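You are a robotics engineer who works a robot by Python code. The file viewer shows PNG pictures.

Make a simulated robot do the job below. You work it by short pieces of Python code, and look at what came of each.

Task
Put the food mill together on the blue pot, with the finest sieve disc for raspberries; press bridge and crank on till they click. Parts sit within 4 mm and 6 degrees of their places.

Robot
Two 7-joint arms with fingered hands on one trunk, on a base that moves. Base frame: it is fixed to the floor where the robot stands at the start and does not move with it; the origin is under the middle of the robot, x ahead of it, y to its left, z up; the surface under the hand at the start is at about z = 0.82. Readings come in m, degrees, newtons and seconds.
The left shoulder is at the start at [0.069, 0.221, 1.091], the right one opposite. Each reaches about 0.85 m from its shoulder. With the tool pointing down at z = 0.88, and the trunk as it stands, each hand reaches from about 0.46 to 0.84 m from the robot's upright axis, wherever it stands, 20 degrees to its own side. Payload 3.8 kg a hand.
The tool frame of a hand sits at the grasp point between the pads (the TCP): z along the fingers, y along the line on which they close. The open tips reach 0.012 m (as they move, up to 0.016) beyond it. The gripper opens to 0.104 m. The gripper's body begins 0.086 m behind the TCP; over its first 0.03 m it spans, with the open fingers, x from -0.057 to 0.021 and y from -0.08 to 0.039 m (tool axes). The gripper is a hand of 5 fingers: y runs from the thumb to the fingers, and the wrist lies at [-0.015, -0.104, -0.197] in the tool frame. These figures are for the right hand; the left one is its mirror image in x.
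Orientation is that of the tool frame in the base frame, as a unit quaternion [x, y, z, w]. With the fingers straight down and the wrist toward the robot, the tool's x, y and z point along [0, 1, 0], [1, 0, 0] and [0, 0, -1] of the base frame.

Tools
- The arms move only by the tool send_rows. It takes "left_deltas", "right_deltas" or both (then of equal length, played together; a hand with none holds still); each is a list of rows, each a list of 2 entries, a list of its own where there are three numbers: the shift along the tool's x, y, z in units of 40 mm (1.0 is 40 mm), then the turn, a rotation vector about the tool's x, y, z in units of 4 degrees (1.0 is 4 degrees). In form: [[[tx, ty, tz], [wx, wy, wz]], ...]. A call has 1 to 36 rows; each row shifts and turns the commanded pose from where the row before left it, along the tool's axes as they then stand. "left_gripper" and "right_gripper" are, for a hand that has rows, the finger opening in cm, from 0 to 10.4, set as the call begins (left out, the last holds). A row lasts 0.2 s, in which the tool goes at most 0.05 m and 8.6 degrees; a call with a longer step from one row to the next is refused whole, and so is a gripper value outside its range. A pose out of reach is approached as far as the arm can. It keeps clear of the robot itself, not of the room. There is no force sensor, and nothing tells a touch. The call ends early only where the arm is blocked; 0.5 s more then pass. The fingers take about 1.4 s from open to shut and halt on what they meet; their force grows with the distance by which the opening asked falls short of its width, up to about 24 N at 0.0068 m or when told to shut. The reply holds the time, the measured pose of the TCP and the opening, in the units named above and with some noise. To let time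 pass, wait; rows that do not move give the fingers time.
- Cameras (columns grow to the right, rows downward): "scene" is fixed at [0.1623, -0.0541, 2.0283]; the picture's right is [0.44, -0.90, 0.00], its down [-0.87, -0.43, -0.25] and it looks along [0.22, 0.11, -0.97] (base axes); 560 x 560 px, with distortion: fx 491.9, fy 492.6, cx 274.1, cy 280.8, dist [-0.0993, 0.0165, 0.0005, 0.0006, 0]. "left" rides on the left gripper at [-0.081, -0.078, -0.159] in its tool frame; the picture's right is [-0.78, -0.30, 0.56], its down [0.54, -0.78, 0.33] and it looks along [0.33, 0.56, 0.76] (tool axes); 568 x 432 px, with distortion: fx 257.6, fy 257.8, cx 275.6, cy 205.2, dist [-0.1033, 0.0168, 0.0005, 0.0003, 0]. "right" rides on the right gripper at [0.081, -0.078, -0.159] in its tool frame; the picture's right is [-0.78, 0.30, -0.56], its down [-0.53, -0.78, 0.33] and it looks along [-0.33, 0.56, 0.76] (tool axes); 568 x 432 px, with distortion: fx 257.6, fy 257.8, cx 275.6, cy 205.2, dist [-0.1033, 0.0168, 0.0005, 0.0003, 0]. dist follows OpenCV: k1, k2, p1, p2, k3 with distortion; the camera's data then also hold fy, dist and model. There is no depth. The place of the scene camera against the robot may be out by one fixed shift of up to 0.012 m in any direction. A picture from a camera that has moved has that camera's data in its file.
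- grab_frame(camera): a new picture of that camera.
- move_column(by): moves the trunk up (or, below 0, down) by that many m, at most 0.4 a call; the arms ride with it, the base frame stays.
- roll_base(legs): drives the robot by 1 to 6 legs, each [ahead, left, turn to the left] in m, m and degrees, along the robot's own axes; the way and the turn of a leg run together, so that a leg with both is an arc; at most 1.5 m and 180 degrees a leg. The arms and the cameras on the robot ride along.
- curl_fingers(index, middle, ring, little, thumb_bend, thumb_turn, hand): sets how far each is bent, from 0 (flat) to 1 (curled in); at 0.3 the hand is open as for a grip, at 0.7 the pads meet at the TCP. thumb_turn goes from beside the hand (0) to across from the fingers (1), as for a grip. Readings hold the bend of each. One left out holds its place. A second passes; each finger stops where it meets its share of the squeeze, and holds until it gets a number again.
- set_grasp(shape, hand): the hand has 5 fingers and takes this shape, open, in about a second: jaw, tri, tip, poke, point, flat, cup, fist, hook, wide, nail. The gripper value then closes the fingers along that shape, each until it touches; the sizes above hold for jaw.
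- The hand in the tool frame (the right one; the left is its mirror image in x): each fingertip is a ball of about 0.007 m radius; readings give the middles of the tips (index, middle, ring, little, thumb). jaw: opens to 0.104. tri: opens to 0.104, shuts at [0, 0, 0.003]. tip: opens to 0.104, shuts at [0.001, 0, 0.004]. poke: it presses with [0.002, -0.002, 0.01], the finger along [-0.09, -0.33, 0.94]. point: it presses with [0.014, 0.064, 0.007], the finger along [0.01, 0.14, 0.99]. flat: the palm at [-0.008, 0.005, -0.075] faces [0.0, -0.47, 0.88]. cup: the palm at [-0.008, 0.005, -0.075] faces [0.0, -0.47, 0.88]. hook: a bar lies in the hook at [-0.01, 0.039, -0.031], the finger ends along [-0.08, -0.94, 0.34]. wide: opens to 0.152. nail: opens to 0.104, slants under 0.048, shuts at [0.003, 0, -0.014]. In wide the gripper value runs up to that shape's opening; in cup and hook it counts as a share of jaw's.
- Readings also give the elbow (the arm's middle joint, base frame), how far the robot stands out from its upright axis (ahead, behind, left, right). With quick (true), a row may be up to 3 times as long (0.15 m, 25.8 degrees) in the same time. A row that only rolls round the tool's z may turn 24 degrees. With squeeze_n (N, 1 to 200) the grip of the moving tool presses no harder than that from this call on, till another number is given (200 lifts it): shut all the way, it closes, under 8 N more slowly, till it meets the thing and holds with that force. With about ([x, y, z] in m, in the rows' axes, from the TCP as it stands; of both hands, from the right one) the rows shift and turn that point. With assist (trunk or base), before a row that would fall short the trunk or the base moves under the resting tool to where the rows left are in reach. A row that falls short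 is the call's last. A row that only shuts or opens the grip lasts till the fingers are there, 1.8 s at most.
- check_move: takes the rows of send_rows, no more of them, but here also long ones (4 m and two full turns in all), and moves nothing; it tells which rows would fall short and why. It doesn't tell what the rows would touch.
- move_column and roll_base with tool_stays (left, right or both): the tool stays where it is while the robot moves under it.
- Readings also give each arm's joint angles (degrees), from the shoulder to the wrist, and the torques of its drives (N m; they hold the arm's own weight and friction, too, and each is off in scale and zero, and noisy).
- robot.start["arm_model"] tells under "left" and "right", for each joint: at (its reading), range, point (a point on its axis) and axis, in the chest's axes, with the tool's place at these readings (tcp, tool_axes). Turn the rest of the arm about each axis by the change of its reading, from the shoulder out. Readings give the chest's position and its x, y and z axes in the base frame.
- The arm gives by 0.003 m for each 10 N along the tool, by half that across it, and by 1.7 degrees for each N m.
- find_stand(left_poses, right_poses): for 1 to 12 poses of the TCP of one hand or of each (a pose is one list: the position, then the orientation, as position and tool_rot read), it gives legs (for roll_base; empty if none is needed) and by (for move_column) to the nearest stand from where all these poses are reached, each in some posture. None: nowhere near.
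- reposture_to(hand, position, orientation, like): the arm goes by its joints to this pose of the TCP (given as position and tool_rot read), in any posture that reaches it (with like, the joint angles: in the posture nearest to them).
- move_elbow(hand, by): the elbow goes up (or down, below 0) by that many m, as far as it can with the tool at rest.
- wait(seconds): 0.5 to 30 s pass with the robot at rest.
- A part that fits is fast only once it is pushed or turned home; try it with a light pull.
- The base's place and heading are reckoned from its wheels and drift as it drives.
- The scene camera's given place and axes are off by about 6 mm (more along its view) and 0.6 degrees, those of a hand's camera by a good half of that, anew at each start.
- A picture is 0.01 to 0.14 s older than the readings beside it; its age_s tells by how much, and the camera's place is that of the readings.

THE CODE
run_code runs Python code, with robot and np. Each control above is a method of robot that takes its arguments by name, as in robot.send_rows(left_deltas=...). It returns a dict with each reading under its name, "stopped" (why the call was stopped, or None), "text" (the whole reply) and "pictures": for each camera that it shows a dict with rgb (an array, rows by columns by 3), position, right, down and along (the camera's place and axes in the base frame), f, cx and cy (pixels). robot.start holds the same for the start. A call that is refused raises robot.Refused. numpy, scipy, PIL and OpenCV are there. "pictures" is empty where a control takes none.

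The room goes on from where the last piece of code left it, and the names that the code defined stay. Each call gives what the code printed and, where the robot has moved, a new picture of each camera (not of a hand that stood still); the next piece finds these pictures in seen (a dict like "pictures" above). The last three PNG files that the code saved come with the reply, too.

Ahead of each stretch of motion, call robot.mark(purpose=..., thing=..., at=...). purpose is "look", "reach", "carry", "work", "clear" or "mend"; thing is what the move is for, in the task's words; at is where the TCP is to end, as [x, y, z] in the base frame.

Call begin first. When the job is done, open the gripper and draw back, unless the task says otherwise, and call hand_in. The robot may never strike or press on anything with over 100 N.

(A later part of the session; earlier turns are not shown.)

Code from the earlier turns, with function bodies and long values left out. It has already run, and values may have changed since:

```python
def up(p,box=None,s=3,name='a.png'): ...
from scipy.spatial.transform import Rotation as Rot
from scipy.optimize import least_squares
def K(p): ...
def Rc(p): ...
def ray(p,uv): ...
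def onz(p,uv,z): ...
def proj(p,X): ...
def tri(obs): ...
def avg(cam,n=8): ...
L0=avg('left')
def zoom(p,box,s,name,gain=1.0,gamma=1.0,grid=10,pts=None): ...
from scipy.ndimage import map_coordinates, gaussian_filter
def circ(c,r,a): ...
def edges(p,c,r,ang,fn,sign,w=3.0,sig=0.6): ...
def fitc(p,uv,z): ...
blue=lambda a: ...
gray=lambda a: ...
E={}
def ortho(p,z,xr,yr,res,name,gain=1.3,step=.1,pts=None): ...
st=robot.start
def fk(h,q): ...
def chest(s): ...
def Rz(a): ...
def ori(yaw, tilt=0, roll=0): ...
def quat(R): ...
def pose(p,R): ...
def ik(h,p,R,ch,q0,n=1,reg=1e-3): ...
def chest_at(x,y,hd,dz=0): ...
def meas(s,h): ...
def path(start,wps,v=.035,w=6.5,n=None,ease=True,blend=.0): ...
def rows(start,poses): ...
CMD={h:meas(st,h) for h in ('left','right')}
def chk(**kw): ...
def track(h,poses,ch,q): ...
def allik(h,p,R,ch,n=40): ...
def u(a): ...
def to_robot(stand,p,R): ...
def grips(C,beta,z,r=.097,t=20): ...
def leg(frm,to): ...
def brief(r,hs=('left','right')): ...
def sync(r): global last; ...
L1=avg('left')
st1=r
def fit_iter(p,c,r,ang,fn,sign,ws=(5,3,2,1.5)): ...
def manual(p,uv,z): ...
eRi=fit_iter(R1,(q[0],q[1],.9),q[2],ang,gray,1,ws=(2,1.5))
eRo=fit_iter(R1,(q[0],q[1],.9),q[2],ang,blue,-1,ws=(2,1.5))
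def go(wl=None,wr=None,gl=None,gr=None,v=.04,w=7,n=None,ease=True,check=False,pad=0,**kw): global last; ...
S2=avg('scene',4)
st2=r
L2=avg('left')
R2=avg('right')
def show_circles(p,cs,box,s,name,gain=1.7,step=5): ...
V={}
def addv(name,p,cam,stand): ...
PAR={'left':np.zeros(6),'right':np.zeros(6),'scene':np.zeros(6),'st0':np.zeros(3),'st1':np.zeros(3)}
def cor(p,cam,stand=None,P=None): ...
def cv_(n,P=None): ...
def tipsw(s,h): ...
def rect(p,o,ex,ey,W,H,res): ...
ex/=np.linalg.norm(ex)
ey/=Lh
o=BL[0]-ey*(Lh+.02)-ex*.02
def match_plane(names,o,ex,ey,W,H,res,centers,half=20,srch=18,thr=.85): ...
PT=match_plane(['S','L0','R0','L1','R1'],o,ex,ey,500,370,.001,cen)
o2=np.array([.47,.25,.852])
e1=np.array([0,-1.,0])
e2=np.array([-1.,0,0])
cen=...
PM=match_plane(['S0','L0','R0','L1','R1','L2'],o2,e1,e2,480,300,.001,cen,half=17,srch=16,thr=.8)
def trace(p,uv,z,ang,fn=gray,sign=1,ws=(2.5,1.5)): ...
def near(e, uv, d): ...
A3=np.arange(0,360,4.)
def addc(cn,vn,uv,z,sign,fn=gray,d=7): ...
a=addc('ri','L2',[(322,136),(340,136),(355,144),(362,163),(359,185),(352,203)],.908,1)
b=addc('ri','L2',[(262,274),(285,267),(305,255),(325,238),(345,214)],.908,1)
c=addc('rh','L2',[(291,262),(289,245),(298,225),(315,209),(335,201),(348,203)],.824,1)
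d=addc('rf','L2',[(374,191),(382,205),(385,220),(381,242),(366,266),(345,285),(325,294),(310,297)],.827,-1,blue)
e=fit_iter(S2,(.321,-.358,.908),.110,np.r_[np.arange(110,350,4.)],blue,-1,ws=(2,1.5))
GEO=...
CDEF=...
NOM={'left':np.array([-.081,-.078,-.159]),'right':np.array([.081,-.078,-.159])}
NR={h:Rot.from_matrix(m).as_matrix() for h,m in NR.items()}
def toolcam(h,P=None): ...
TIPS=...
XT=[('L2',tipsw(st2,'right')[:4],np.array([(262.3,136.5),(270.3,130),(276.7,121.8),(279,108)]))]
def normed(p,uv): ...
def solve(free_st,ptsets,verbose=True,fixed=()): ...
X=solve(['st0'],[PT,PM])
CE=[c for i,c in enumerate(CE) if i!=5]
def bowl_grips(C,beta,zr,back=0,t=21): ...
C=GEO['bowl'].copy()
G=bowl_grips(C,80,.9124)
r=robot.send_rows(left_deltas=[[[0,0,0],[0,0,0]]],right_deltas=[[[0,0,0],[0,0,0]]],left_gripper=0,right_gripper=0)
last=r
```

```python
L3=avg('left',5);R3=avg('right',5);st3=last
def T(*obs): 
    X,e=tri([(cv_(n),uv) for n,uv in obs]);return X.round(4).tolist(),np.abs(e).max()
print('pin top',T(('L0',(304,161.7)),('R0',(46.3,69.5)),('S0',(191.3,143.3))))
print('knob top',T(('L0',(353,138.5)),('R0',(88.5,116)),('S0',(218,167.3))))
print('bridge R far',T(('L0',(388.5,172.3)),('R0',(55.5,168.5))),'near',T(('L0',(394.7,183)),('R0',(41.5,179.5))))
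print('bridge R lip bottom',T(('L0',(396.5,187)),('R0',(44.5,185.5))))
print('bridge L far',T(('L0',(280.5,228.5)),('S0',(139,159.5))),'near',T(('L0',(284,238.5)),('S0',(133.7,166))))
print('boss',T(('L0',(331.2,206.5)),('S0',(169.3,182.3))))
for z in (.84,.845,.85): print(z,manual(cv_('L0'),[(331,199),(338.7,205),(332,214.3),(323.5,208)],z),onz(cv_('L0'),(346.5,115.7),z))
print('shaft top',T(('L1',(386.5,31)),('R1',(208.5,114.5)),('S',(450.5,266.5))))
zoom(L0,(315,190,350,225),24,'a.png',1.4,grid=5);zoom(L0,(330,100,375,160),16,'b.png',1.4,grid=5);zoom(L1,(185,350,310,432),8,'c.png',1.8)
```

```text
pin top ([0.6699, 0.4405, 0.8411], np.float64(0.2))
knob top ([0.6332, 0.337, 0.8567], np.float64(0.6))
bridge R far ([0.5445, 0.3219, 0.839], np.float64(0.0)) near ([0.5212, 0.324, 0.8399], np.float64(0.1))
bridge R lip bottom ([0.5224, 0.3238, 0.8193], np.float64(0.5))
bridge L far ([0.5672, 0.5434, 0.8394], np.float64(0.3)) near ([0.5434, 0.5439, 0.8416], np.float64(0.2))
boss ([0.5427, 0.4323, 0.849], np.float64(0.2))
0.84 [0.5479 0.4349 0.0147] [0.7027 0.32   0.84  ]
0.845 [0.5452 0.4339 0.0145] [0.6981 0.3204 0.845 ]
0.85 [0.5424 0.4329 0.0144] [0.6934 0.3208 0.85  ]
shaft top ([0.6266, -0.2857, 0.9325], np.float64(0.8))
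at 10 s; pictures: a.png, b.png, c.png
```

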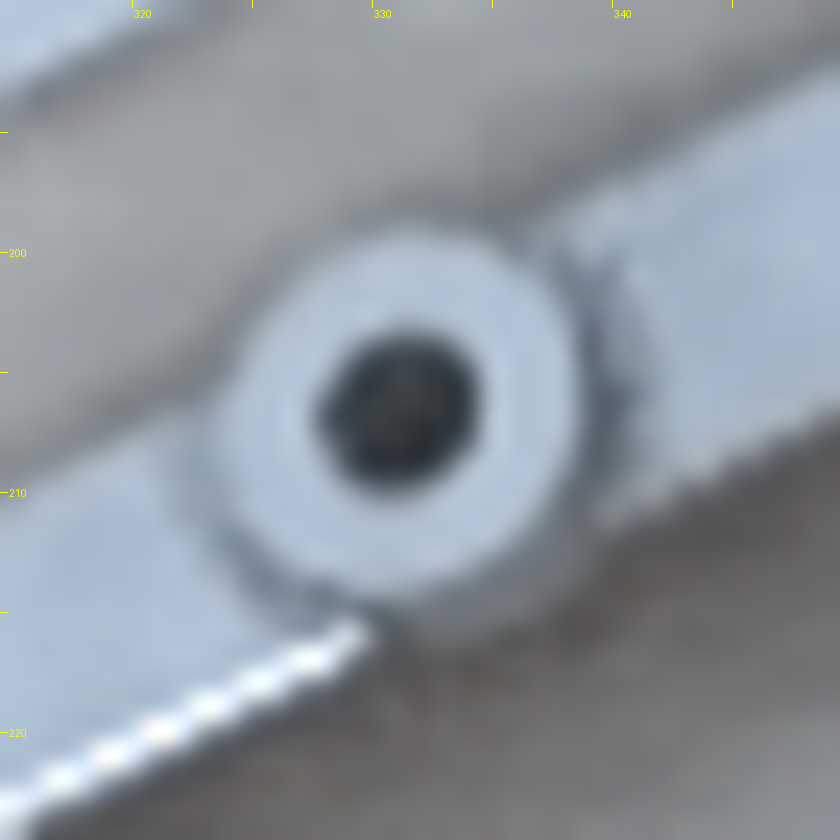

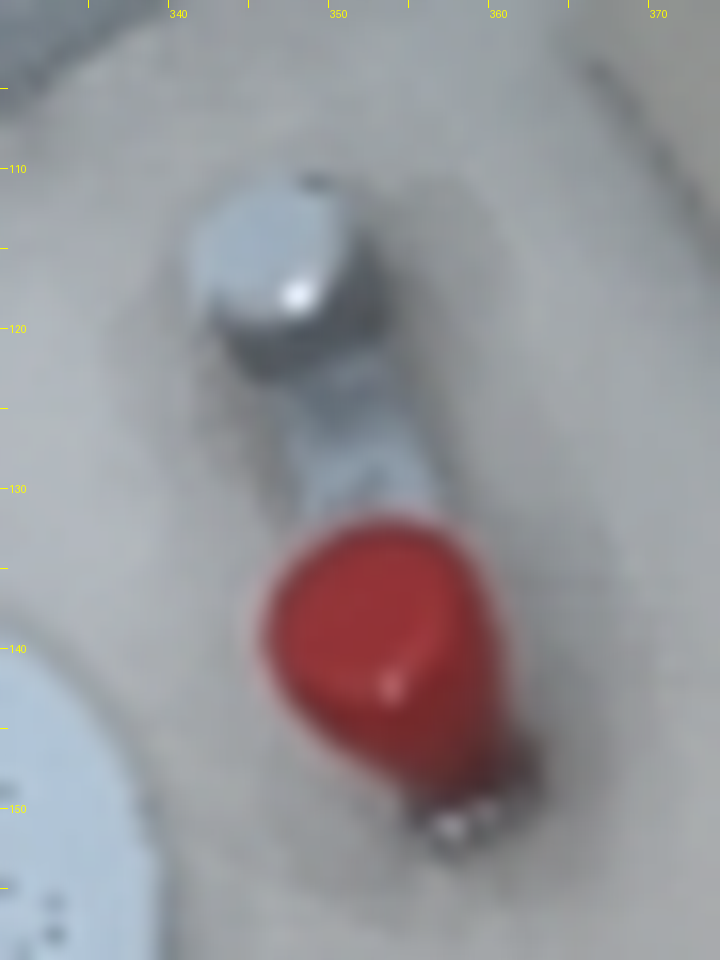

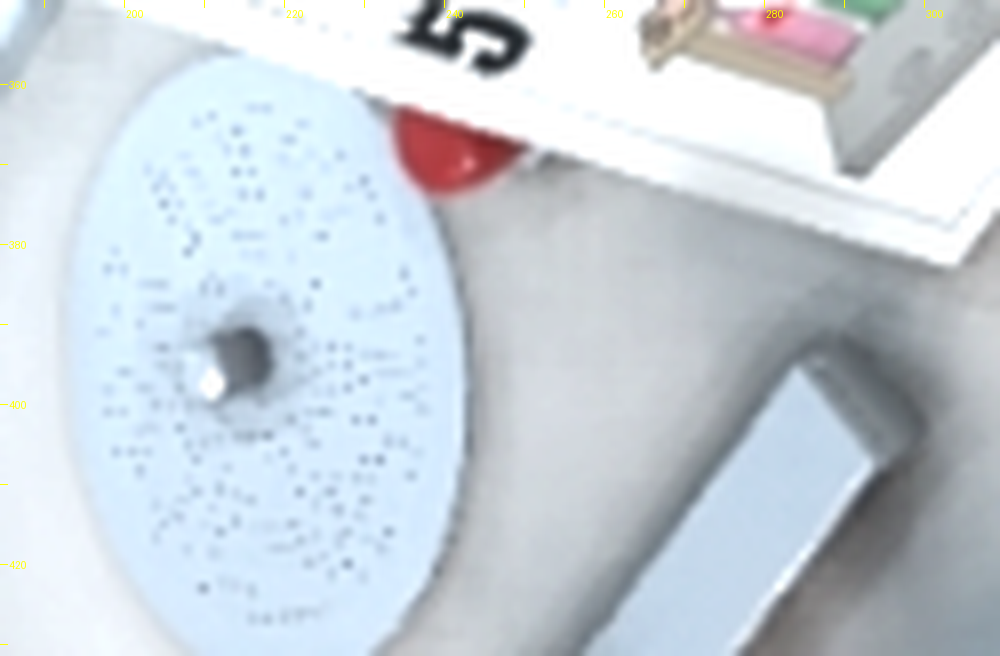

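```python
A_=tuple(last['robot x, y, heading']);B_=(-.04,.12,33)
C0=np.array([*GEO['bowl'],0.]);G0={h:CMD[h] for h in CMD}
def rigid(G,c0,c1,dyaw):
    M=Rz(dyaw);return {h:(np.array(c1)+M@(p-c0),M@R) for h,(p,R) in G.items()}
def from_robot(stand,p): return np.array([stand[0],stand[1],0])+Rz(stand[2])@np.array(p)
c1=from_robot(A_,(.43,0,.17))
w1=rigid(G0,C0,C0+[0,0,.03],0);w2=rigid(G0,C0,c1,0)
Ps=go([w1['left'],w2['left']],[w1['right'],w2['right']],v=.03,check=True)
lg=leg(A_,B_);print(lg)
for t in np.linspace(0,1,8):
    th=np.radians(lg[2]*t)+1e-9;Vm=np.array([[np.sin(th),np.cos(th)-1],[1-np.cos(th),np.sin(th)]])/th
    d=Rz(A_[2])@np.r_[Vm@np.array(lg[:2])*t,0];s=(A_[0]+d[0],A_[1]+d[1],A_[2]+lg[2]*t)
    c=from_robot(s,(.43,0,0));print(np.round(s,2),c[:2].round(3),(c+.225*u(7+lg[2]*t))[:2].round(3))
# reach at B
chB=chest_at(*B_)
for h in ('left','right'):
    t=track(h,Ps[h],chest(last),last[h+'_joint angles']);q=t[-1][1];print(h,q.round())
    s=rigid(G0,C0,from_robot(B_,(.43,0,.17)),68)[h]
    ps=path(s,[rigid(G0,C0,(.363,.444,.13),83)[h],rigid(G0,C0,(.363,.444,.086),83)[h]])
    if h=='right': ps+=path(ps[-1],[((.42,.36,1.1),ori(-17,-21)),((.45,-.1,1.15),ori(0)),((.62,-.29,1.05),ori(10)),((.627,-.286,.9),ori(10))])
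    t=track(h,ps,chB,q)
    for x in t[::4]+[t[-1]]: print('  ',round(x[0],2),x[1].round(),x[2][3].round(2),x[2][5].round(2))
```

```text
8 every row is in reach
left fingertips at the last pose, as now bent (base frame): [[0.288, -0.186, 1.057], [0.302, -0.187, 1.058], [0.32, -0.192, 1.059], [0.334, -0.192, 1.073], [0.294, -0.175, 1.053]]
right fingertips at the last pose, as now bent (base frame): [[0.278, -0.37, 1.055], [0.262, -0.37, 1.054], [0.245, -0.365, 1.058], [0.229, -0.368, 1.07], [0.274, -0.36, 1.06]]
[0.028416283499850137, 0.1596992996233368, 68.0]
[ -0.07  -0.03 -35.  ] [ 0.283 -0.277] [ 0.506 -0.249]
[ -0.05  -0.01 -25.29] [ 0.334 -0.196] [ 0.55  -0.131]
[ -0.04   0.01 -15.57] [ 0.372 -0.108] [ 0.573 -0.008]
[-0.03  0.03 -5.86] [ 0.393 -0.015] [0.575 0.118]
[-0.03  0.05  3.86] [0.399 0.081] [0.556 0.242]
[-0.03  0.08 13.57] [0.389 0.176] [0.516 0.362]
[-0.03  0.1  23.29] [0.362 0.268] [0.456 0.472]
[-0.04  0.12 33.  ] [0.321 0.354] [0.379 0.572]
left [-15. 104.  49. 137. 126. -38. -14.]
   0.0 [-15. 104.  47. 135. 123. -37. -12.] [-0.2   0.61  1.16] [0.11 0.52 1.2 ]
   0.0 [-19. 103.  35. 136.  95. -26.   7.] [-0.2   0.61  1.15] [0.12 0.53 1.12]
   0.0 [-19. 103.  35. 136.  95. -26.   7.] [-0.2   0.61  1.15] [0.12 0.53 1.12]
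right [130.  32. -92.  98. -77. 110. -51.]
   0.0 [129.  27. -93.  90. -79. 109. -56.] [0.4  0.02 1.21] [0.39 0.34 1.28]
   0.0 [121.  13. -97.  70. -87.  99. -76.] [0.39 0.09 1.18] [0.42 0.42 1.22]
   0.0 [128.  18. -93.  77. -82. 106. -73.] [0.39 0.06 1.22] [0.4  0.38 1.29]
   0.0 [135.  33. -89.  93. -81. 112. -74.] [ 0.4  -0.02  1.23] [0.38 0.29 1.34]
   0.0 [150.  58. -96. 115. -79. 113. -85.] [ 0.37 -0.15  1.22] [0.36 0.15 1.35]
   3.73 [ 168.   89. -104.  127.  -88.  113. -114.] [ 0.31 -0.26  1.12] [ 0.36 -0.02  1.34]
   0.0 [  94.  121.  -34.  122.  -81.   99. -143.] [ 0.17 -0.32  1.14] [ 0.35 -0.14  1.35]
   0.64 [  99.  117.  -52.   98.  -90.   88. -170.] [ 0.19 -0.32  1.12] [ 0.46 -0.27  1.3 ]
   3.77 [  86.  119.  -61.   94.  -90.   66. -170.] [ 0.19 -0.31  1.14] [ 0.51 -0.28  1.22]
   2.82 [  80.  120.  -79.   97.  -90.   43. -170.] [ 0.19 -0.31  1.14] [ 0.52 -0.29  1.09]
   2.82 [  80.  120.  -79.   97.  -90.   43. -170.] [ 0.19 -0.31  1.14] [ 0.52 -0.29  1.09]
at 10 s; pictures: scene
```

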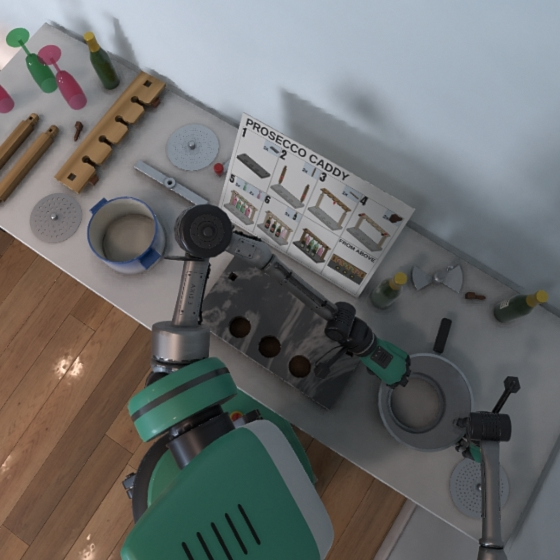

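```python
robot.mark(purpose='carry',thing='food mill bowl',at=[.46,.444,.975])
r=go([w1['left'],w2['left']],[w1['right'],w2['right']],v=.03)
print(r['left_bend'],r['right_bend'])
```

```text
t 11.8 stopped None base [-0.0694, -0.0302, -35.0] chest [-0.0453, -0.0474, 1.1006]
left [ 0.2944 -0.1857  1.0602] err mm [ 1.2 -2.2  0.8] deg [-0.1 -0.  -0.3] open 0.0001 q [-11.8, 105.0, 45.2, 136.8, 127.5, -36.7, -15.4] elbow [0.3192, 0.3066, 1.1717]
right [ 0.2729 -0.37    1.0596] err mm [ 0.4 -0.2  0.2] deg [0.1 0.3 0. ] open 0.0 q [138.1, 30.9, -101.9, 97.6, -71.1, 103.8, -52.5] elbow [-0.0359, -0.4819, 1.247]
[0.71, 0.72, 0.71, 0.71, 0.67, 1.0] [0.7, 0.71, 0.72, 0.72, 0.7, 1.0]
at 12 s; pictures: scene, right, left
```

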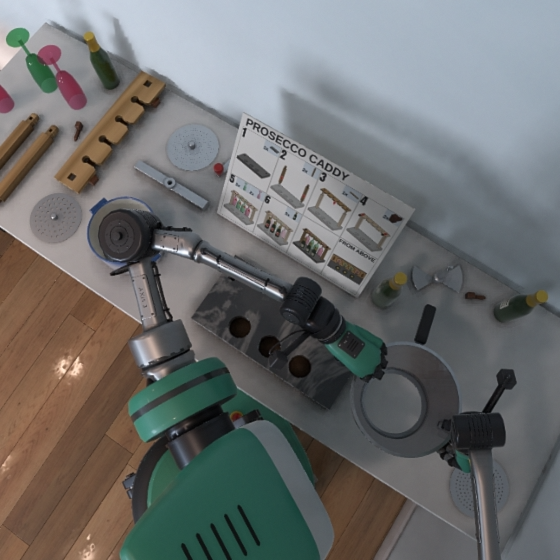

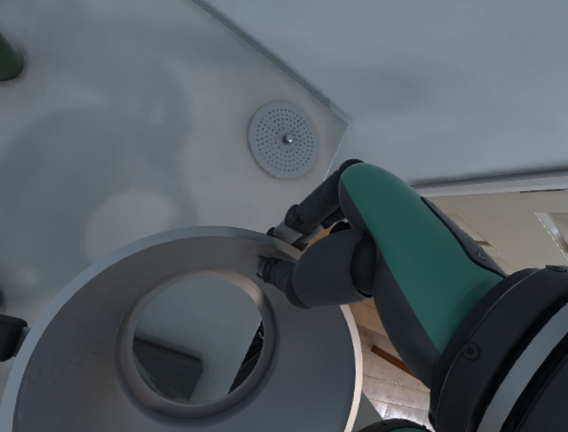

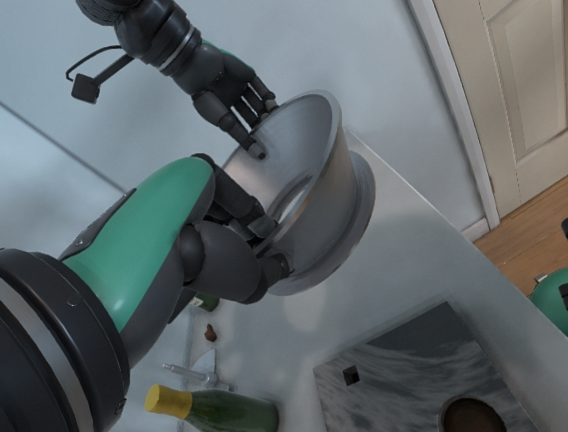

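```python
def snap(n=5):
    return {c:cor(avg(c,n),c) for c in ('scene','left','right')}
# bowl model: circles in bowl frame (origin at bottom centre)
BM={'ri':(.1007,.0924),'ro':(.1072,.0924),'rh':(.0598,.003),'rf':(.0904,.0128)}
def axisR(t): return Rot.from_rotvec([t[0],t[1],0]).as_matrix()
def bcirc(x,nm,a):
    r,z=BM[nm];return circ((0,0,z),r,np.radians(a))@axisR(x[3:5]).T+x[:3]
def fitbowl(obs,x0):
    def f(x):
        out=[];R=axisR(x[3:5])
        for p,nm,uv in obs:
            r,z=BM[nm];d=ray(p,uv)@R;o=(p['position']-x[:3])@R
            t=(z-o[2])/d[:,2];Q=o+d*t[:,None];rr=np.hypot(Q[:,0],Q[:,1]);nn=Q[:,:2]/rr[:,None]
            sc=np.abs(d[:,2])/np.sqrt(d[:,2]**2+(d[:,:2]*nn).sum(1)**2)
            out.append((rr-r)*sc/t*p['f'])
        return np.concatenate(out)
    s=least_squares(f,x0,loss='soft_l1',f_scale=.7,x_scale=[.001]*3+[.01]*2);return s.x,np.sqrt(np.mean(s.fun**2))
def refine(p,pts3fn,segs,fn,sign,w=2.):
    # segs: polylines in the picture near which the edge is visible
    a=np.arange(0,360,3.);P=proj(p,pts3fn(a));Tn=proj(p,pts3fn(a+.1))-P;c=P.mean(0)
    N=np.c_[Tn[:,1],-Tn[:,0]];N/=np.linalg.norm(N,axis=1,keepdims=True);N*=np.sign((N*(P-c)).sum(1))[:,None]
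    img=gaussian_filter(fn(p['rgb'].astype(float)),.6);t=np.arange(-w,w+.01,.1);out=[]
    for q,n in zip(P,N):
        if not(3<q[0]<img.shape[1]-4 and 3<q[1]<img.shape[0]-4): continue
        s=q+t[:,None]*n;v=map_coordinates(img,[s[:,1],s[:,0]],order=3,mode='nearest');g=v if sign==0 else np.abs(np.gradient(v)) if sign==2 else np.gradient(v)*sign;i=np.argmax(g)
        if 0<i<len(t)-1: out.append(s[i])
    out=np.array(out)
    return out if segs is None else np.vstack([near(out,s,6) for s in segs])
Q=snap()
zoom(Q['right'],(0,210,380,432),3,'a.png',1.8);zoom(Q['left'],(215,75,395,305),4.5,'b.png',1.8)
```

```text
at 12 s; pictures: a.png, b.png
```

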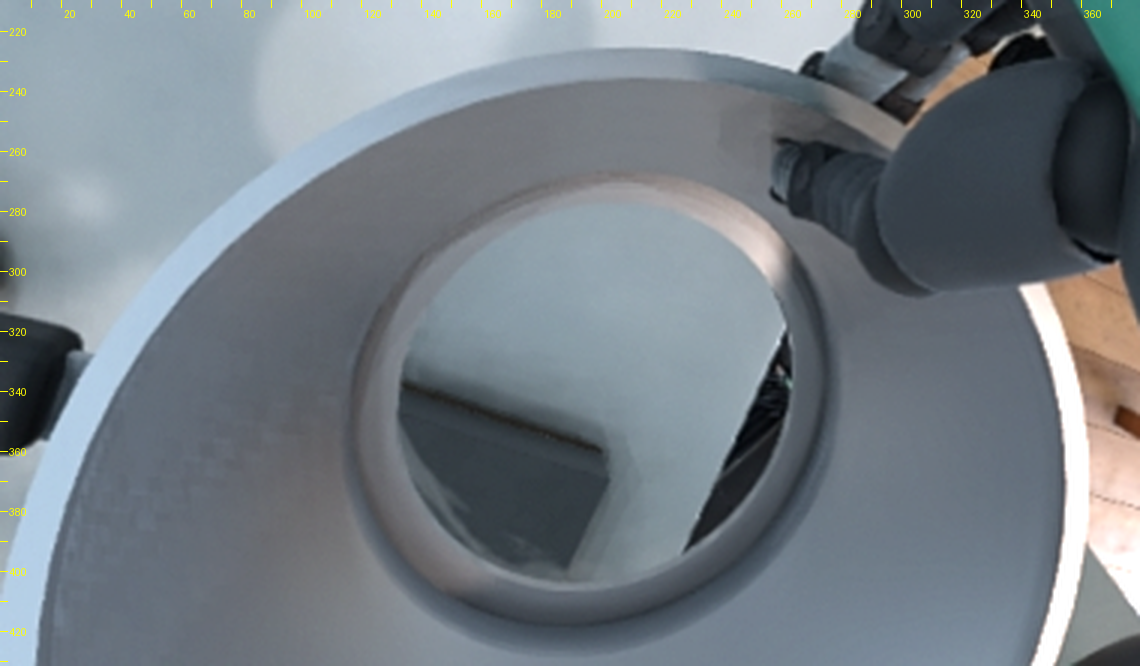

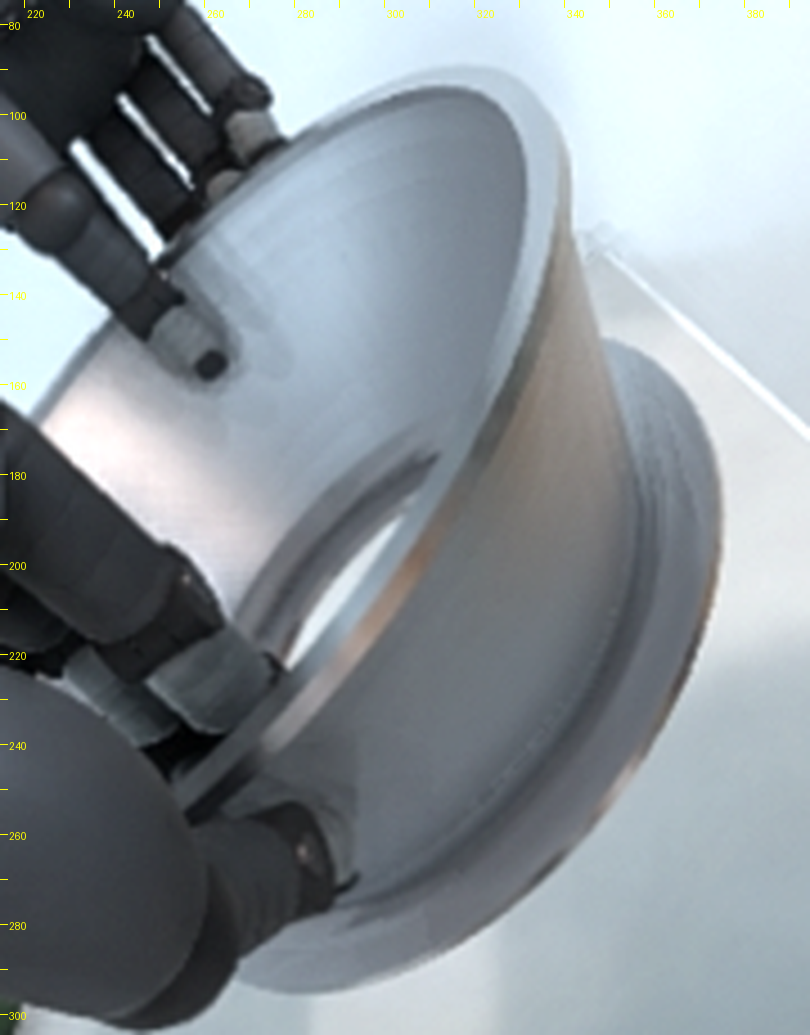

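```python
SEG={('right','ri'):[[(13,428),(20,372),(42,330),(80,287),(130,256),(175,239),(215,235.5)],[(337,310),(348,340),(351,375),(346,410),(341,428)]],
     ('right','rh'):[[(129,345),(140,312),(165,288),(200,277),(230,283),(252,305)],[(258,345),(245,375),(225,394),(190,403),(160,396),(135,368)]],
     ('left','ri'):[[(300,95.5),(315,94),(327,101),(331,118),(329,140)],[(300,195),(280,222)]],
     ('left','rf'):[[(352,151),(368,164),(375,188),(372,212),(358,240),(335,269),(310,288),(283,295)]]}
def bowlpose(Q,x0):
    x,e=fitbowl([(Q[c],nm,np.vstack(s)) for (c,nm),s in SEG.items()],x0)
    for w in (4,2):
        obs=[(Q[c],nm,refine(Q[c],lambda a:bcirc(x,nm,a),s,gray,2,w)) for (c,nm),s in SEG.items()]
        x,e=fitbowl(obs,x)
    return x,e,obs
xb,e,obs=bowlpose(Q,np.r_[c1[:2],.99,0,0]);print(xb,np.degrees(xb[3:]),e,c1)
for c in ('left','right'):
    print(c,fitbowl([o_ for o_ in obs if o_[0] is Q[c]],xb))
zoom(Q['scene'],(340,295,480,470),6,'a.png',1.6,pts=np.vstack([proj(Q['scene'],bcirc(xb,nm,np.arange(0,360,6.))) for nm in ('ri','rh')]))
```

```text
[ 0.2785 -0.2731  0.9907  0.003   0.1047] [0.1729 5.9994] 0.6511686680421624 [ 0.2828 -0.2766  0.17  ]
left (array([ 0.2779, -0.2742,  0.9892,  0.0078,  0.1109]), np.float64(0.3823320767895658))
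right (array([ 0.2785, -0.2732,  0.9905,  0.    ,  0.1046]), np.float64(0.6962634388358845))
at 12 s; pictures: a.png
```

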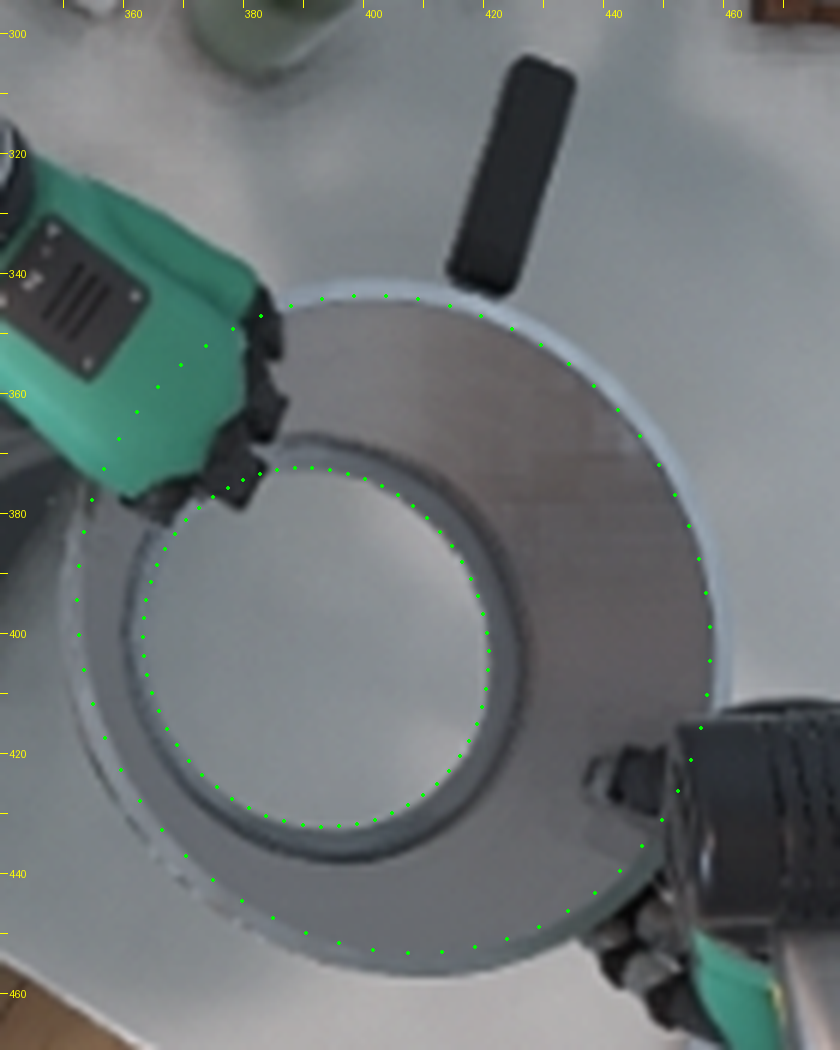

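```python
print('handle end',T(('R1',(235.5,188.5)),('S',(448,320))),T(('L1',(467,26)),('S',(448,320))))
print('bottle top',T(('R1',(152,139)),('L1',(426,40)),('S',(400,278))))
print('bottle2 top',T(('R1',(325.5,113)),('S',(542,296))))
print('card TR',T(('L1',(302,21.5)),('S',(414,208.5))),'TL',T(('S',(243.5,112.5)),('R0',(189,-1))),'BL',T(('L0',(412,170)),('R0',(71,192)),('L1',(304.5,383))),'BR',T(('L1',(446,163)),('R1',(94,220)),('S',(359.5,297))))
print(onz(Q['scene'],(431,305.5),1.04),tri([(Q['scene'],(418.5,341)),(Q['right'],(14,335))]))
```

```text
handle end ([0.5216, -0.3394, 0.8845], np.float64(0.1)) ([0.5224, -0.3393, 0.8855], np.float64(0.9))
bottle top ([0.5191, -0.1824, 1.0079], np.float64(0.3))
bottle2 top ([0.6238, -0.4765, 1.0072], np.float64(0.1))
card TR ([0.6385, -0.1436, 1.0822], np.float64(2.9)) TL ([0.6811, 0.2704, 1.0833], np.float64(1.9)) BL ([0.5303, 0.2889, 0.8272], np.float64(0.5)) BR ([0.4939, -0.1323, 0.8128], np.float64(2.1))
[ 0.4838 -0.258   1.04  ] (array([ 0.4084, -0.2645,  1.0325]), [array([ 0.2, -0.4]), array([1.7, 0.3])])
at 12 s; pictures: none, as the robot has not moved
```

```python
def rigid3(G,c0,c1,M): return {h:(np.array(c1)+M@(p-c0),M@R) for h,(p,R) in G.items()}
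mid=(CMD['left'][0]+CMD['right'][0])/2
w=rigid3(CMD,mid,mid+[0,0,.012],axisR(xb[3:]).T)
go([w['left']],[w['right']],check=True,n=2)
r=go([w['left']],[w['right']],n=2)
Q=snap(3);xb2,e,obs=bowlpose(Q,np.r_[.285,-.273,1.0,0,0]);print(xb2,np.degrees(xb2[3:]),e)
if abs(np.degrees(xb2[4]))<3:
    Gc=dict(CMD);A_=tuple(last['robot x, y, heading'])
    r=robot.roll_base(legs=[leg(A_,B_)]);last=r;Bn=tuple(r['robot x, y, heading'])
    for h in CMD:
        p,R=to_robot(A_,*CMD[h]);CMD[h]=(from_robot(Bn,p),Rz(Bn[2])@R)
    brief(r)
```

```text
2 every row is in reach
left fingertips at the last pose, as now bent (base frame): [[0.289, -0.186, 1.07], [0.303, -0.187, 1.072], [0.318, -0.191, 1.076], [0.333, -0.191, 1.089], [0.296, -0.176, 1.067]]
right fingertips at the last pose, as now bent (base frame): [[0.279, -0.37, 1.067], [0.262, -0.37, 1.065], [0.246, -0.364, 1.068], [0.228, -0.368, 1.077], [0.274, -0.36, 1.071]]
t 12.7 stopped None base [-0.0694, -0.0301, -35.0] chest [-0.0456, -0.0468, 1.1016]
left [ 0.2949 -0.1846  1.071 ] err mm [ 1.8 -1.1 -1.2] deg [ 0.  -0.   0.1] open 0.0001 q [-8.2, 106.1, 45.7, 138.1, 122.9, -37.4, -12.1] elbow [0.3145, 0.3055, 1.1829]
right [ 0.2721 -0.3687  1.0696] err mm [-0.4  1.1 -1. ] deg [-0.   0.2 -0.1] open 0.0 q [139.5, 34.7, -100.5, 102.3, -73.1, 100.6, -49.9] elbow [-0.0519, -0.4848, 1.248]
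[ 0.2839 -0.273   1.0013 -0.0011  0.0146] [-0.0618  0.8373] 0.4479529425711255
t 16.2 stopped None base [-0.0424, 0.1172, 34.2] chest [-0.015, 0.132, 1.1017]
left [0.2353 0.398  1.0708] err mm [ 5.5 -3.6 -1.4] deg [ 0.1  0.2 -0.5] open 0.0001 q [-8.2, 106.1, 45.7, 138.1, 122.9, -37.3, -12.1] elbow [-0.2163, 0.5926, 1.1835]
right [0.3988 0.3117 1.0711] err mm [ 2.2 -4.5  0.5] deg [-0.1  0.1 -0.4] open 0.0 q [139.4, 34.7, -100.4, 102.2, -73.0, 100.5, -50.0] elbow [0.3903, -0.0329, 1.2471]
at 16 s; pictures: scene, right, left
```

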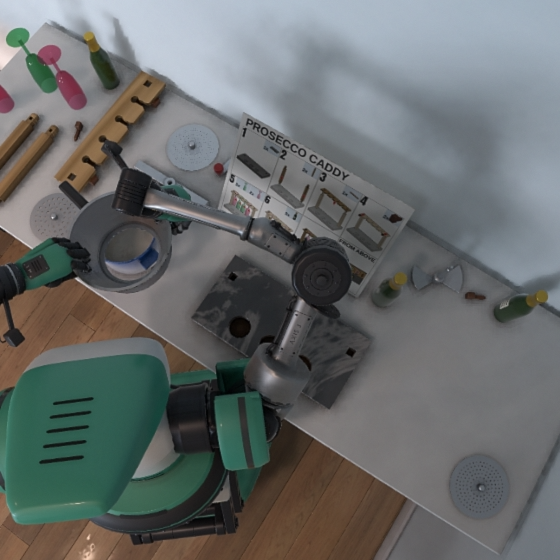

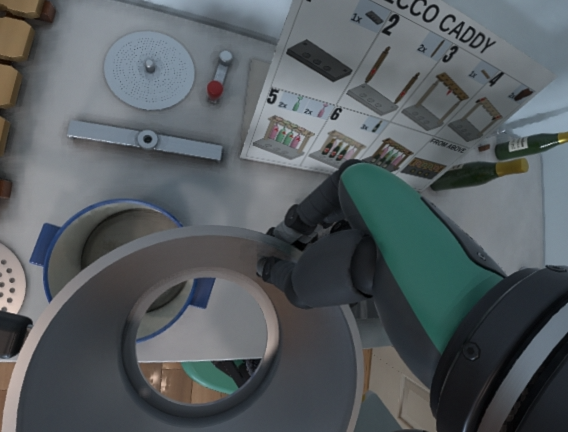

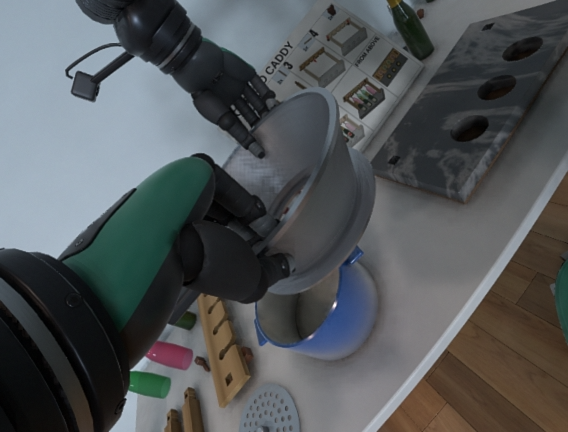

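```python
ps=[robot.grab_frame(camera='right')['pictures']['right'] for i in range(6)];print(np.array([p['position'] for p in ps]))
def tcp_from(p,h):
    R=Rot.from_matrix(Rc(p)).as_matrix()@NR[h].T;return np.array(p['position'])-R@NOM[h],R
L4=avg('left');R4=avg('right');S4=avg('scene',4)
for h,p in (('left',L4),('right',R4)): print(h,tcp_from(p,h)[0],last[h+'_position']);CMD[h]=tcp_from(p,h)
addv('L4',L4,'left',2);addv('R4',R4,'right',2);PAR['st2']=np.zeros(3)
zoom(R4,(20,20,260,180),5,'a.png',1.3,pts=proj(cv_('R4'),[(.6699,.4405,.8411),(.6332,.337,.8567),(.5427,.4323,.849)]))
show_circles(cv_('R4'),[((*GEO['pot'],GEO['zp'][0]),GEO['rp'][0])],(20,180,230,360),5,'b.png',1.4)
show_circles(cv_('L4'),[((*GEO['pot'],GEO['zp'][0]),GEO['rp'][0])],(235,235,395,375),6,'c.png',1.6)
```

```text
[[0.4194 0.3738 1.255 ]
 [0.4194 0.3738 1.255 ]
 [0.4194 0.3738 1.255 ]
 [0.4194 0.3738 1.255 ]
 [0.4194 0.3738 1.255 ]
 [0.4194 0.3738 1.255 ]]
left [0.2336 0.3981 1.071 ] [0.2353, 0.398, 1.0708]
right [0.3978 0.3135 1.0711] [0.3988, 0.3117, 1.0711]
at 16 s; pictures: a.png, b.png, c.png
```

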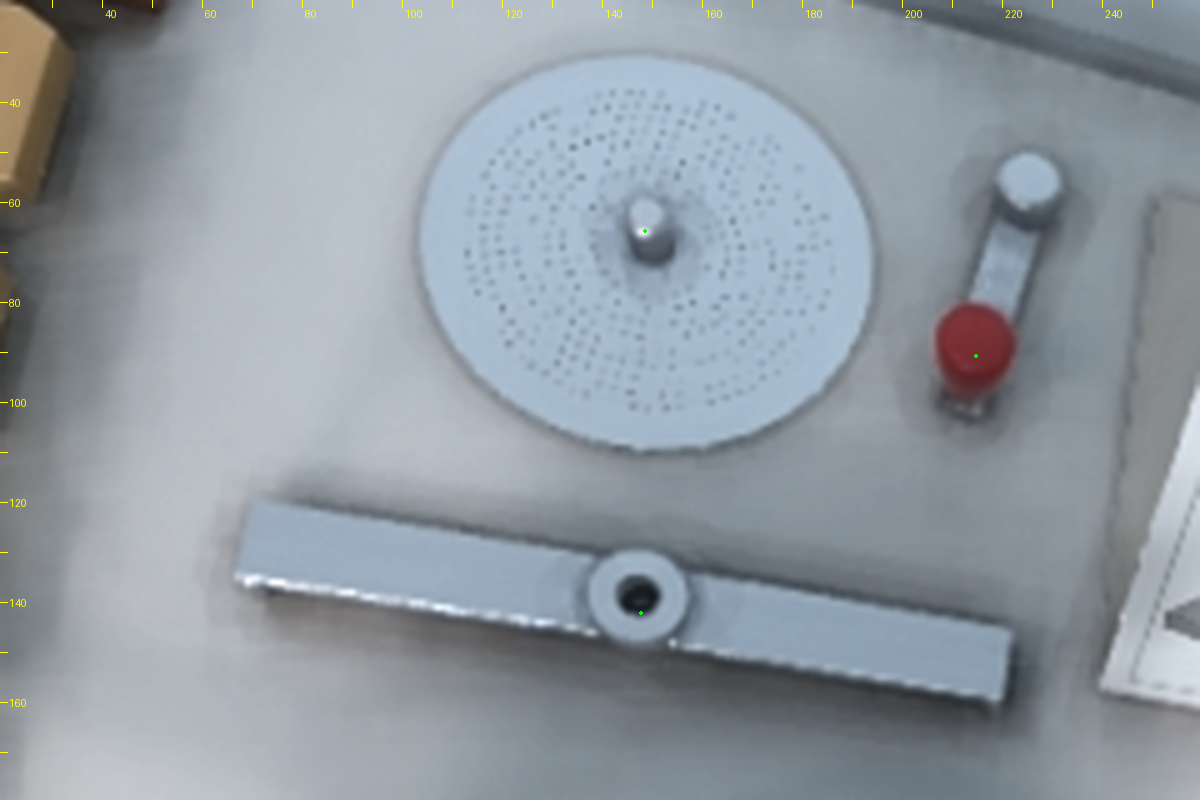

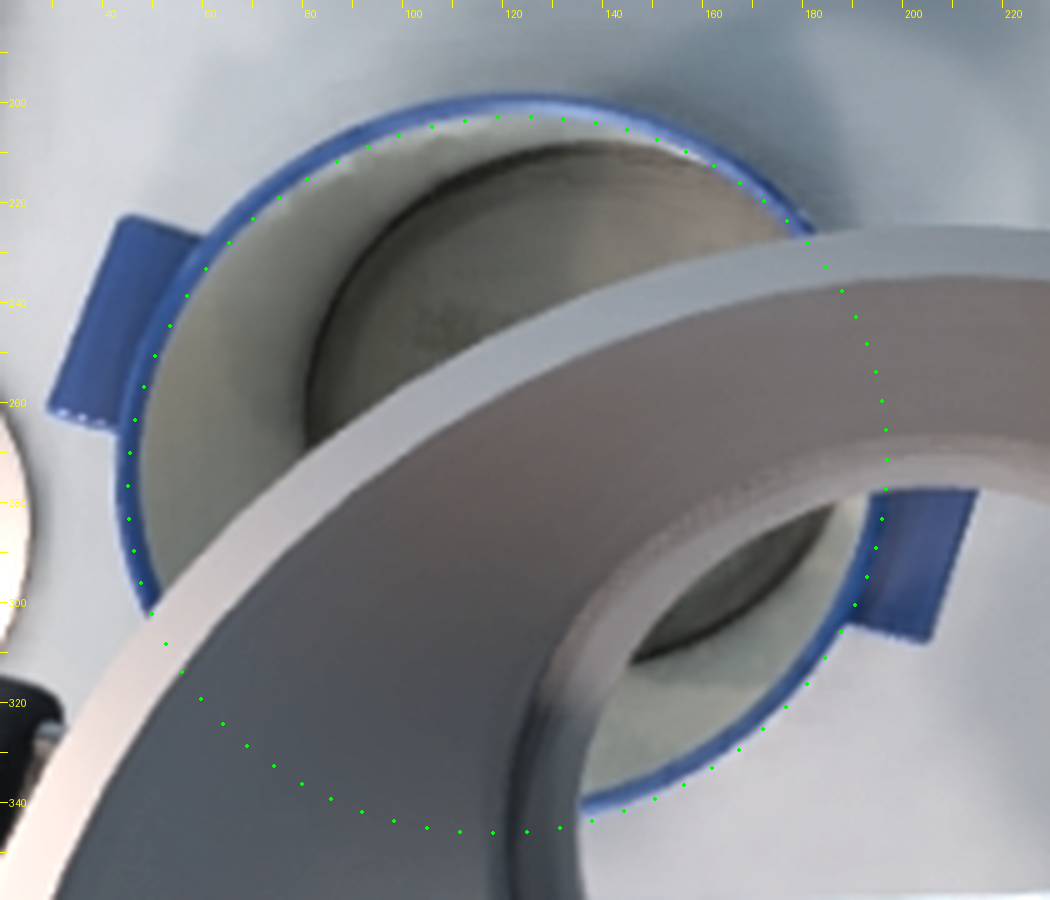

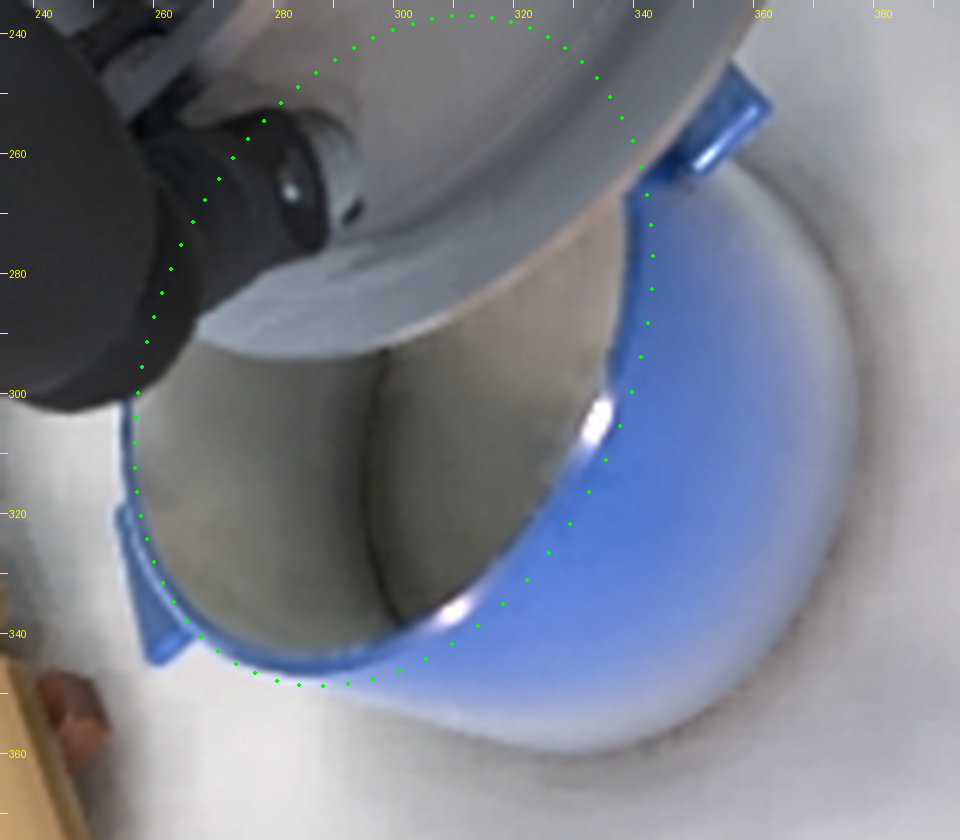

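```python
GEO['rpi']=np.array([.081]);GEO['zpi']=np.array([.916]);CDEF['pi']=('pot','zpi','rpi')
def addc2(cn,vn,segs,z,sign,fn=gray):
    p=cv_(vn);e=trace(p,np.vstack(segs),z,A3,fn,sign);e=np.vstack([near(e,s,3) for s in segs]);CE.append((cn,vn,e));return e
a=addc2('pi','R4',[[(51,295),(47.5,275),(52,250),(66,226),(90,209),(120,202.5),(145,204),(165,213)],[(193,282),(188,300),(176,318),(158,332),(140,338)]],.917,1,blue)
b=addc2('pi','L4',[[(256.5,305),(258,322),(265,335),(278,343),(295,341)],[(318,325),(328,313)],[(336,293),(338.5,272)]],.917,1,blue)
c=addc2('pi','L0',[[(303,298),(307,275),(322,256),(345,245)],[(365,243.5),(390,249),(410,263)],[(430,290),(436,320),(432,345),(415,370)],[(372,385),(345,378),(320,359)]],.917,1,blue)
d=addc2('disc','R4',[[(148,30),(180,40),(194,70),(183,97),(152,109.5),(117,98),(103.5,68),(116,40),(148,30)]],.823,-1,blue)
d=fit_iter(cv_('R4'),(.674,.44,.823),.0703,A3,blue,-1);CE[-1]=('disc','R4',d)
cen=[(a_,b_) for a_ in range(35,420,47) for b_ in (40,65,110,150,190,240,285)]
PT=match_plane(['S','L0','R0','L1','R1','R4','L4'],o,ex,ey,500,370,.001,cen)
cen=[(72,72),(110,50),(60,110),(90,145),(155,140),(235,60),(255,110),(320,70),(350,100),(385,85),(412,112),(370,150),(405,160),(380,200),(300,130),(160,65),(60,180)]
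PM=match_plane(['S0','L0','R0','L1','R1','L2','L4'],o2,e1,e2,480,300,.001,cen,half=17,srch=16,thr=.8)
print({n:sum(any(k==n for k,_ in ob) for ob in PT+PM) for n in V})
PX=[[('L0',(304,161.7)),('R0',(46.3,69.5)),('S0',(191.3,143.3)),('R4',(148.7,62.5))],
    [('L0',(353,138.5)),('R0',(88.5,116)),('S0',(218,167.3)),('R4',(214.4,87.3))],
    [('L0',(331.2,206.5)),('S0',(169.3,182.3)),('R4',(147.2,138.7))],
    [('L0',(346.3,115.2)),('R4',(225.4,55.7))],
    [('L0',(388.5,172.3)),('R0',(55.5,168.5)),('R4',(222,145.7))],[('L0',(394.7,183)),('R0',(41.5,179.5)),('R4',(220,159.5))],
    [('L0',(280.5,228.5)),('S0',(139,159.5)),('R4',(69.5,119.3))],[('L0',(284,238.5)),('S0',(133.7,166)),('R4',(66.5,136))],
    [('L1',(386.5,31)),('R1',(208.5,114.5)),('S',(450.5,266.5))]]
X=solve(['st0','st2'],[PT,PM,PX]);print(X[-len(PX):])
zoom(R4,(20,180,230,360),5,'b.png',1.4,pts=a);zoom(L4,(235,235,395,375),6,'c.png',1.6,pts=b)
```

```text
{'S': 59, 'S0': 14, 'L0': 18, 'R0': 48, 'L1': 50, 'R1': 17, 'L2': 2, 'R2': 0, 'L4': 29, 'R4': 47}
{'pts': 0.98, 'ri/R2/0': 0.15, 'ri/R2/1': 0.39, 'rh/R2/2': 0.2, 'ri/L2/3': 0.34, 'ri/L2/4': 0.89, 'rf/L2/5': 0.59, 'ri/R1/6': 0.11, 'rh/R1/7': 0.27, 'rf/R1/8': 0.86, 'ro/S/9': 0.43, 'ro/R1/10': 0.29, 'disc/L0/11': 0.2, 'disc/R0/12': 0.18, 'disc/S0/13': 0.16, 'pot/L0/14': 0.35, 'pot/S0/15': 0.33, 'pi/R4/16': 0.27, 'pi/L4/17': 0.29, 'pi/L0/18': 0.16, 'disc/R4/19': 0.11, 'tips': 1.16, 'prior': 0.74}
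left [ 1.5 -0.2  0.3 -7.5 -4.4  7.5] +- [0.5 0.5 0.6 1.3 1.4 1. ]
right [ 0.5 -1.6  5.1 -0.   1.4 -2.6] +- [0.5 0.5 0.4 1.2 1.  0.9]
scene [ 4.7  7.4 17.3  1.1  1.3 -8.6] +- [2.5 2.8 1.  2.3 2.2 1.3]
st0 [-2.  -2.   5.1] +- [0.4 0.8 1.3]
st2 [-3.2 -1.1  2.8] +- [0.5 1.1 1.5]
{'bowl': ([0.3206, -0.3604], [0.3, 0.3]), 'zrim': ([0.9124], [0.4]), 'ri': ([0.1007], [0.1]), 'ro': ([0.1071], [0.2]), 'zh': ([0.8221], [0.8]), 'rh': ([0.0597], [0.2]), 'zf': ([0.8325], [0.9]), 'rf': ([0.0904], [0.4]), 'disc': ([0.6703, 0.4407], [1.0, 0.7]), 'zd': ([0.8224], [1.3]), 'rd': ([0.0704], [0.2]), 'pot': ([0.3627, 0.4433], [0.8, 0.6]), 'zp': ([0.9186], [1.1]), 'rp': ([0.0833], [0.3]), 'rpi': ([0.0804], [0.2]), 'zpi': ([0.9189], [0.6])}
[[ 0.6703  0.441   0.8402]
 [ 0.6338  0.3374  0.8558]
 [ 0.5431  0.433   0.8477]
 [ 0.7178  0.3182  0.8232]
 [ 0.5443  0.3216  0.8388]
 [ 0.5212  0.324   0.8392]
 [ 0.5676  0.5443  0.8382]
 [ 0.5413  0.5428  0.8448]
 [ 0.626  -0.2855  0.9329]]
at 16 s; pictures: b.png, c.png
```

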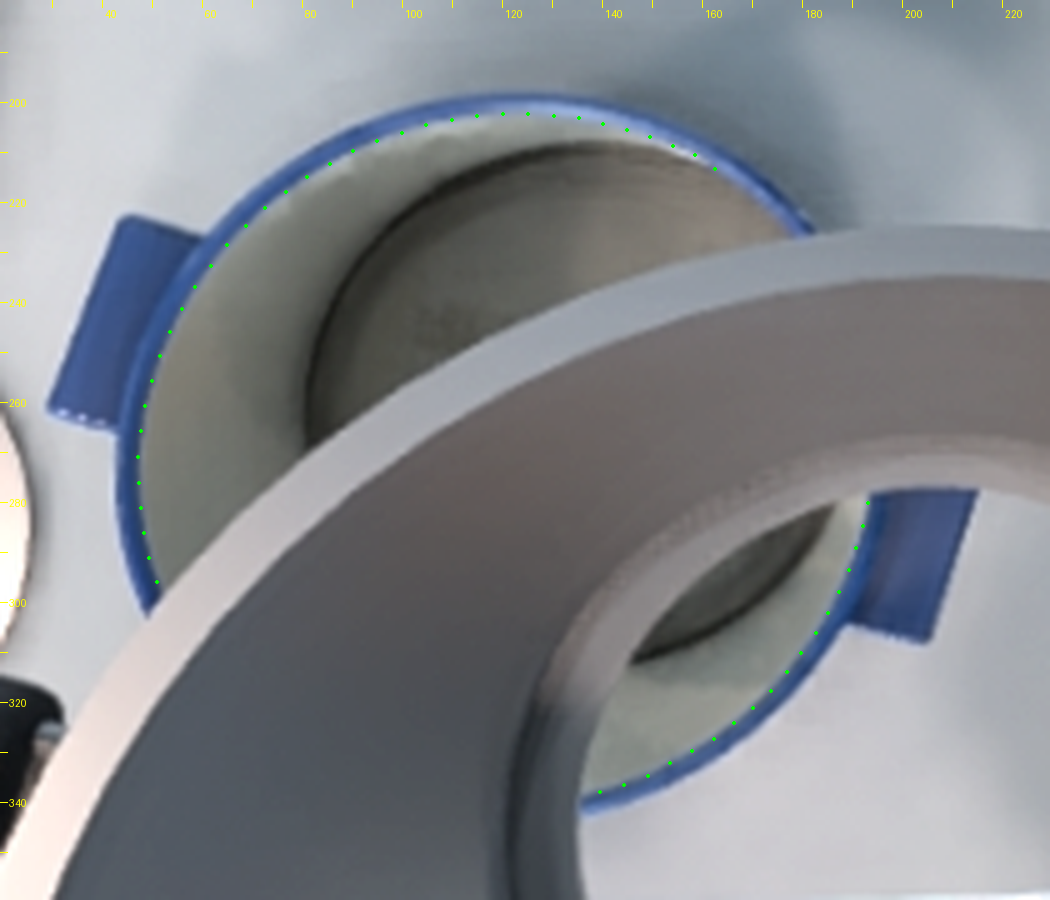

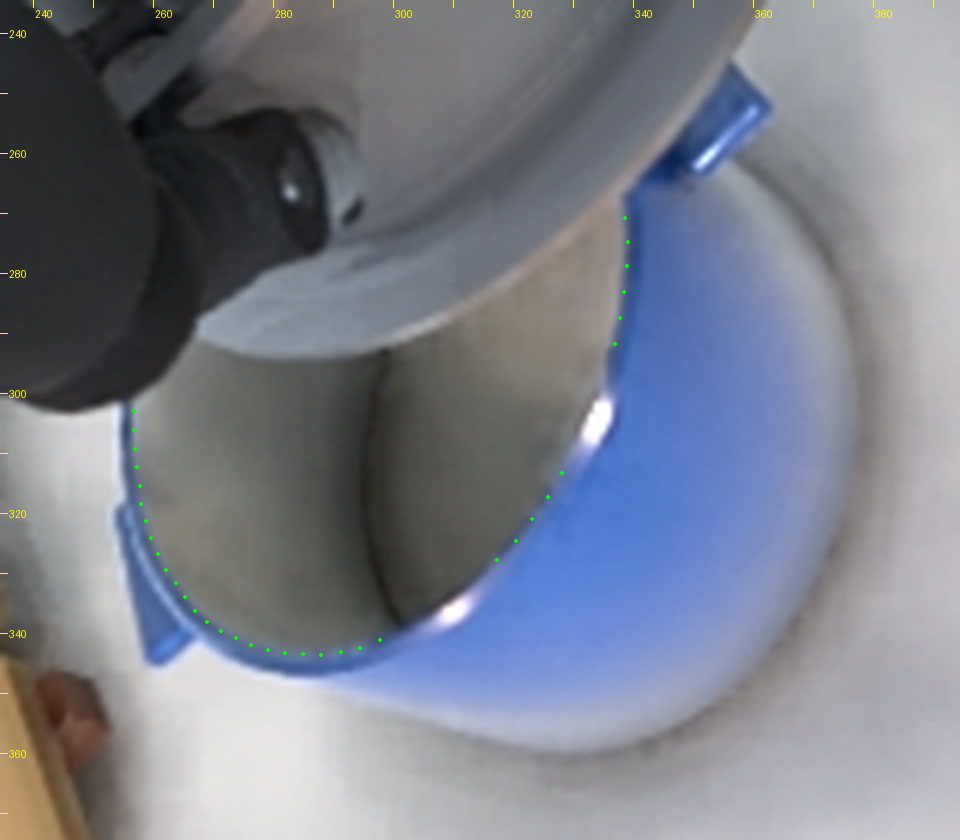

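```python
def w2s(X,k):
    s=PAR['st%d'%k];X=np.array(X,float);return Rot.from_rotvec([0,0,-s[2]]).as_matrix()@(X-[s[0],s[1],0])
pot2=w2s([*GEO['pot'],.92],2);print(pot2)
BM.update(rh=(.0597,.0025),rf=(.0904,.0125))
Q={'left':cor(L4,'left'),'right':cor(R4,'right')}
xb,e,obs=bowlpose(Q,np.r_[.316,.355,1.0,0,0]);print(xb,np.degrees(xb[3:]),e)
M=Rz(14)@axisR(xb[3:]).T
wa=rigid3(CMD,xb[:3],[pot2[0]-.008,pot2[1]-.014,.97],Rz(11)@axisR(xb[3:]).T)
wb=rigid3(CMD,xb[:3],[pot2[0],pot2[1],.937],M)
go([wa['left'],wb['left']],[wa['right'],wb['right']],v=.025,check=True)
```

```text
[0.3671 0.4433 0.92  ]
[ 0.3131  0.3574  1.002  -0.0113  0.0175] [-0.6476  1.004 ] 0.6121686805520924
7 every row is in reach
left fingertips at the last pose, as now bent (base frame): [[0.282, 0.457, 1.002], [0.285, 0.473, 1.005], [0.291, 0.487, 1.01], [0.291, 0.503, 1.023], [0.272, 0.466, 1.0]]
right fingertips at the last pose, as now bent (base frame): [[0.462, 0.424, 1.004], [0.459, 0.409, 1.002], [0.452, 0.393, 1.005], [0.452, 0.375, 1.013], [0.451, 0.421, 1.008]]
at 16 s; pictures: scene
```

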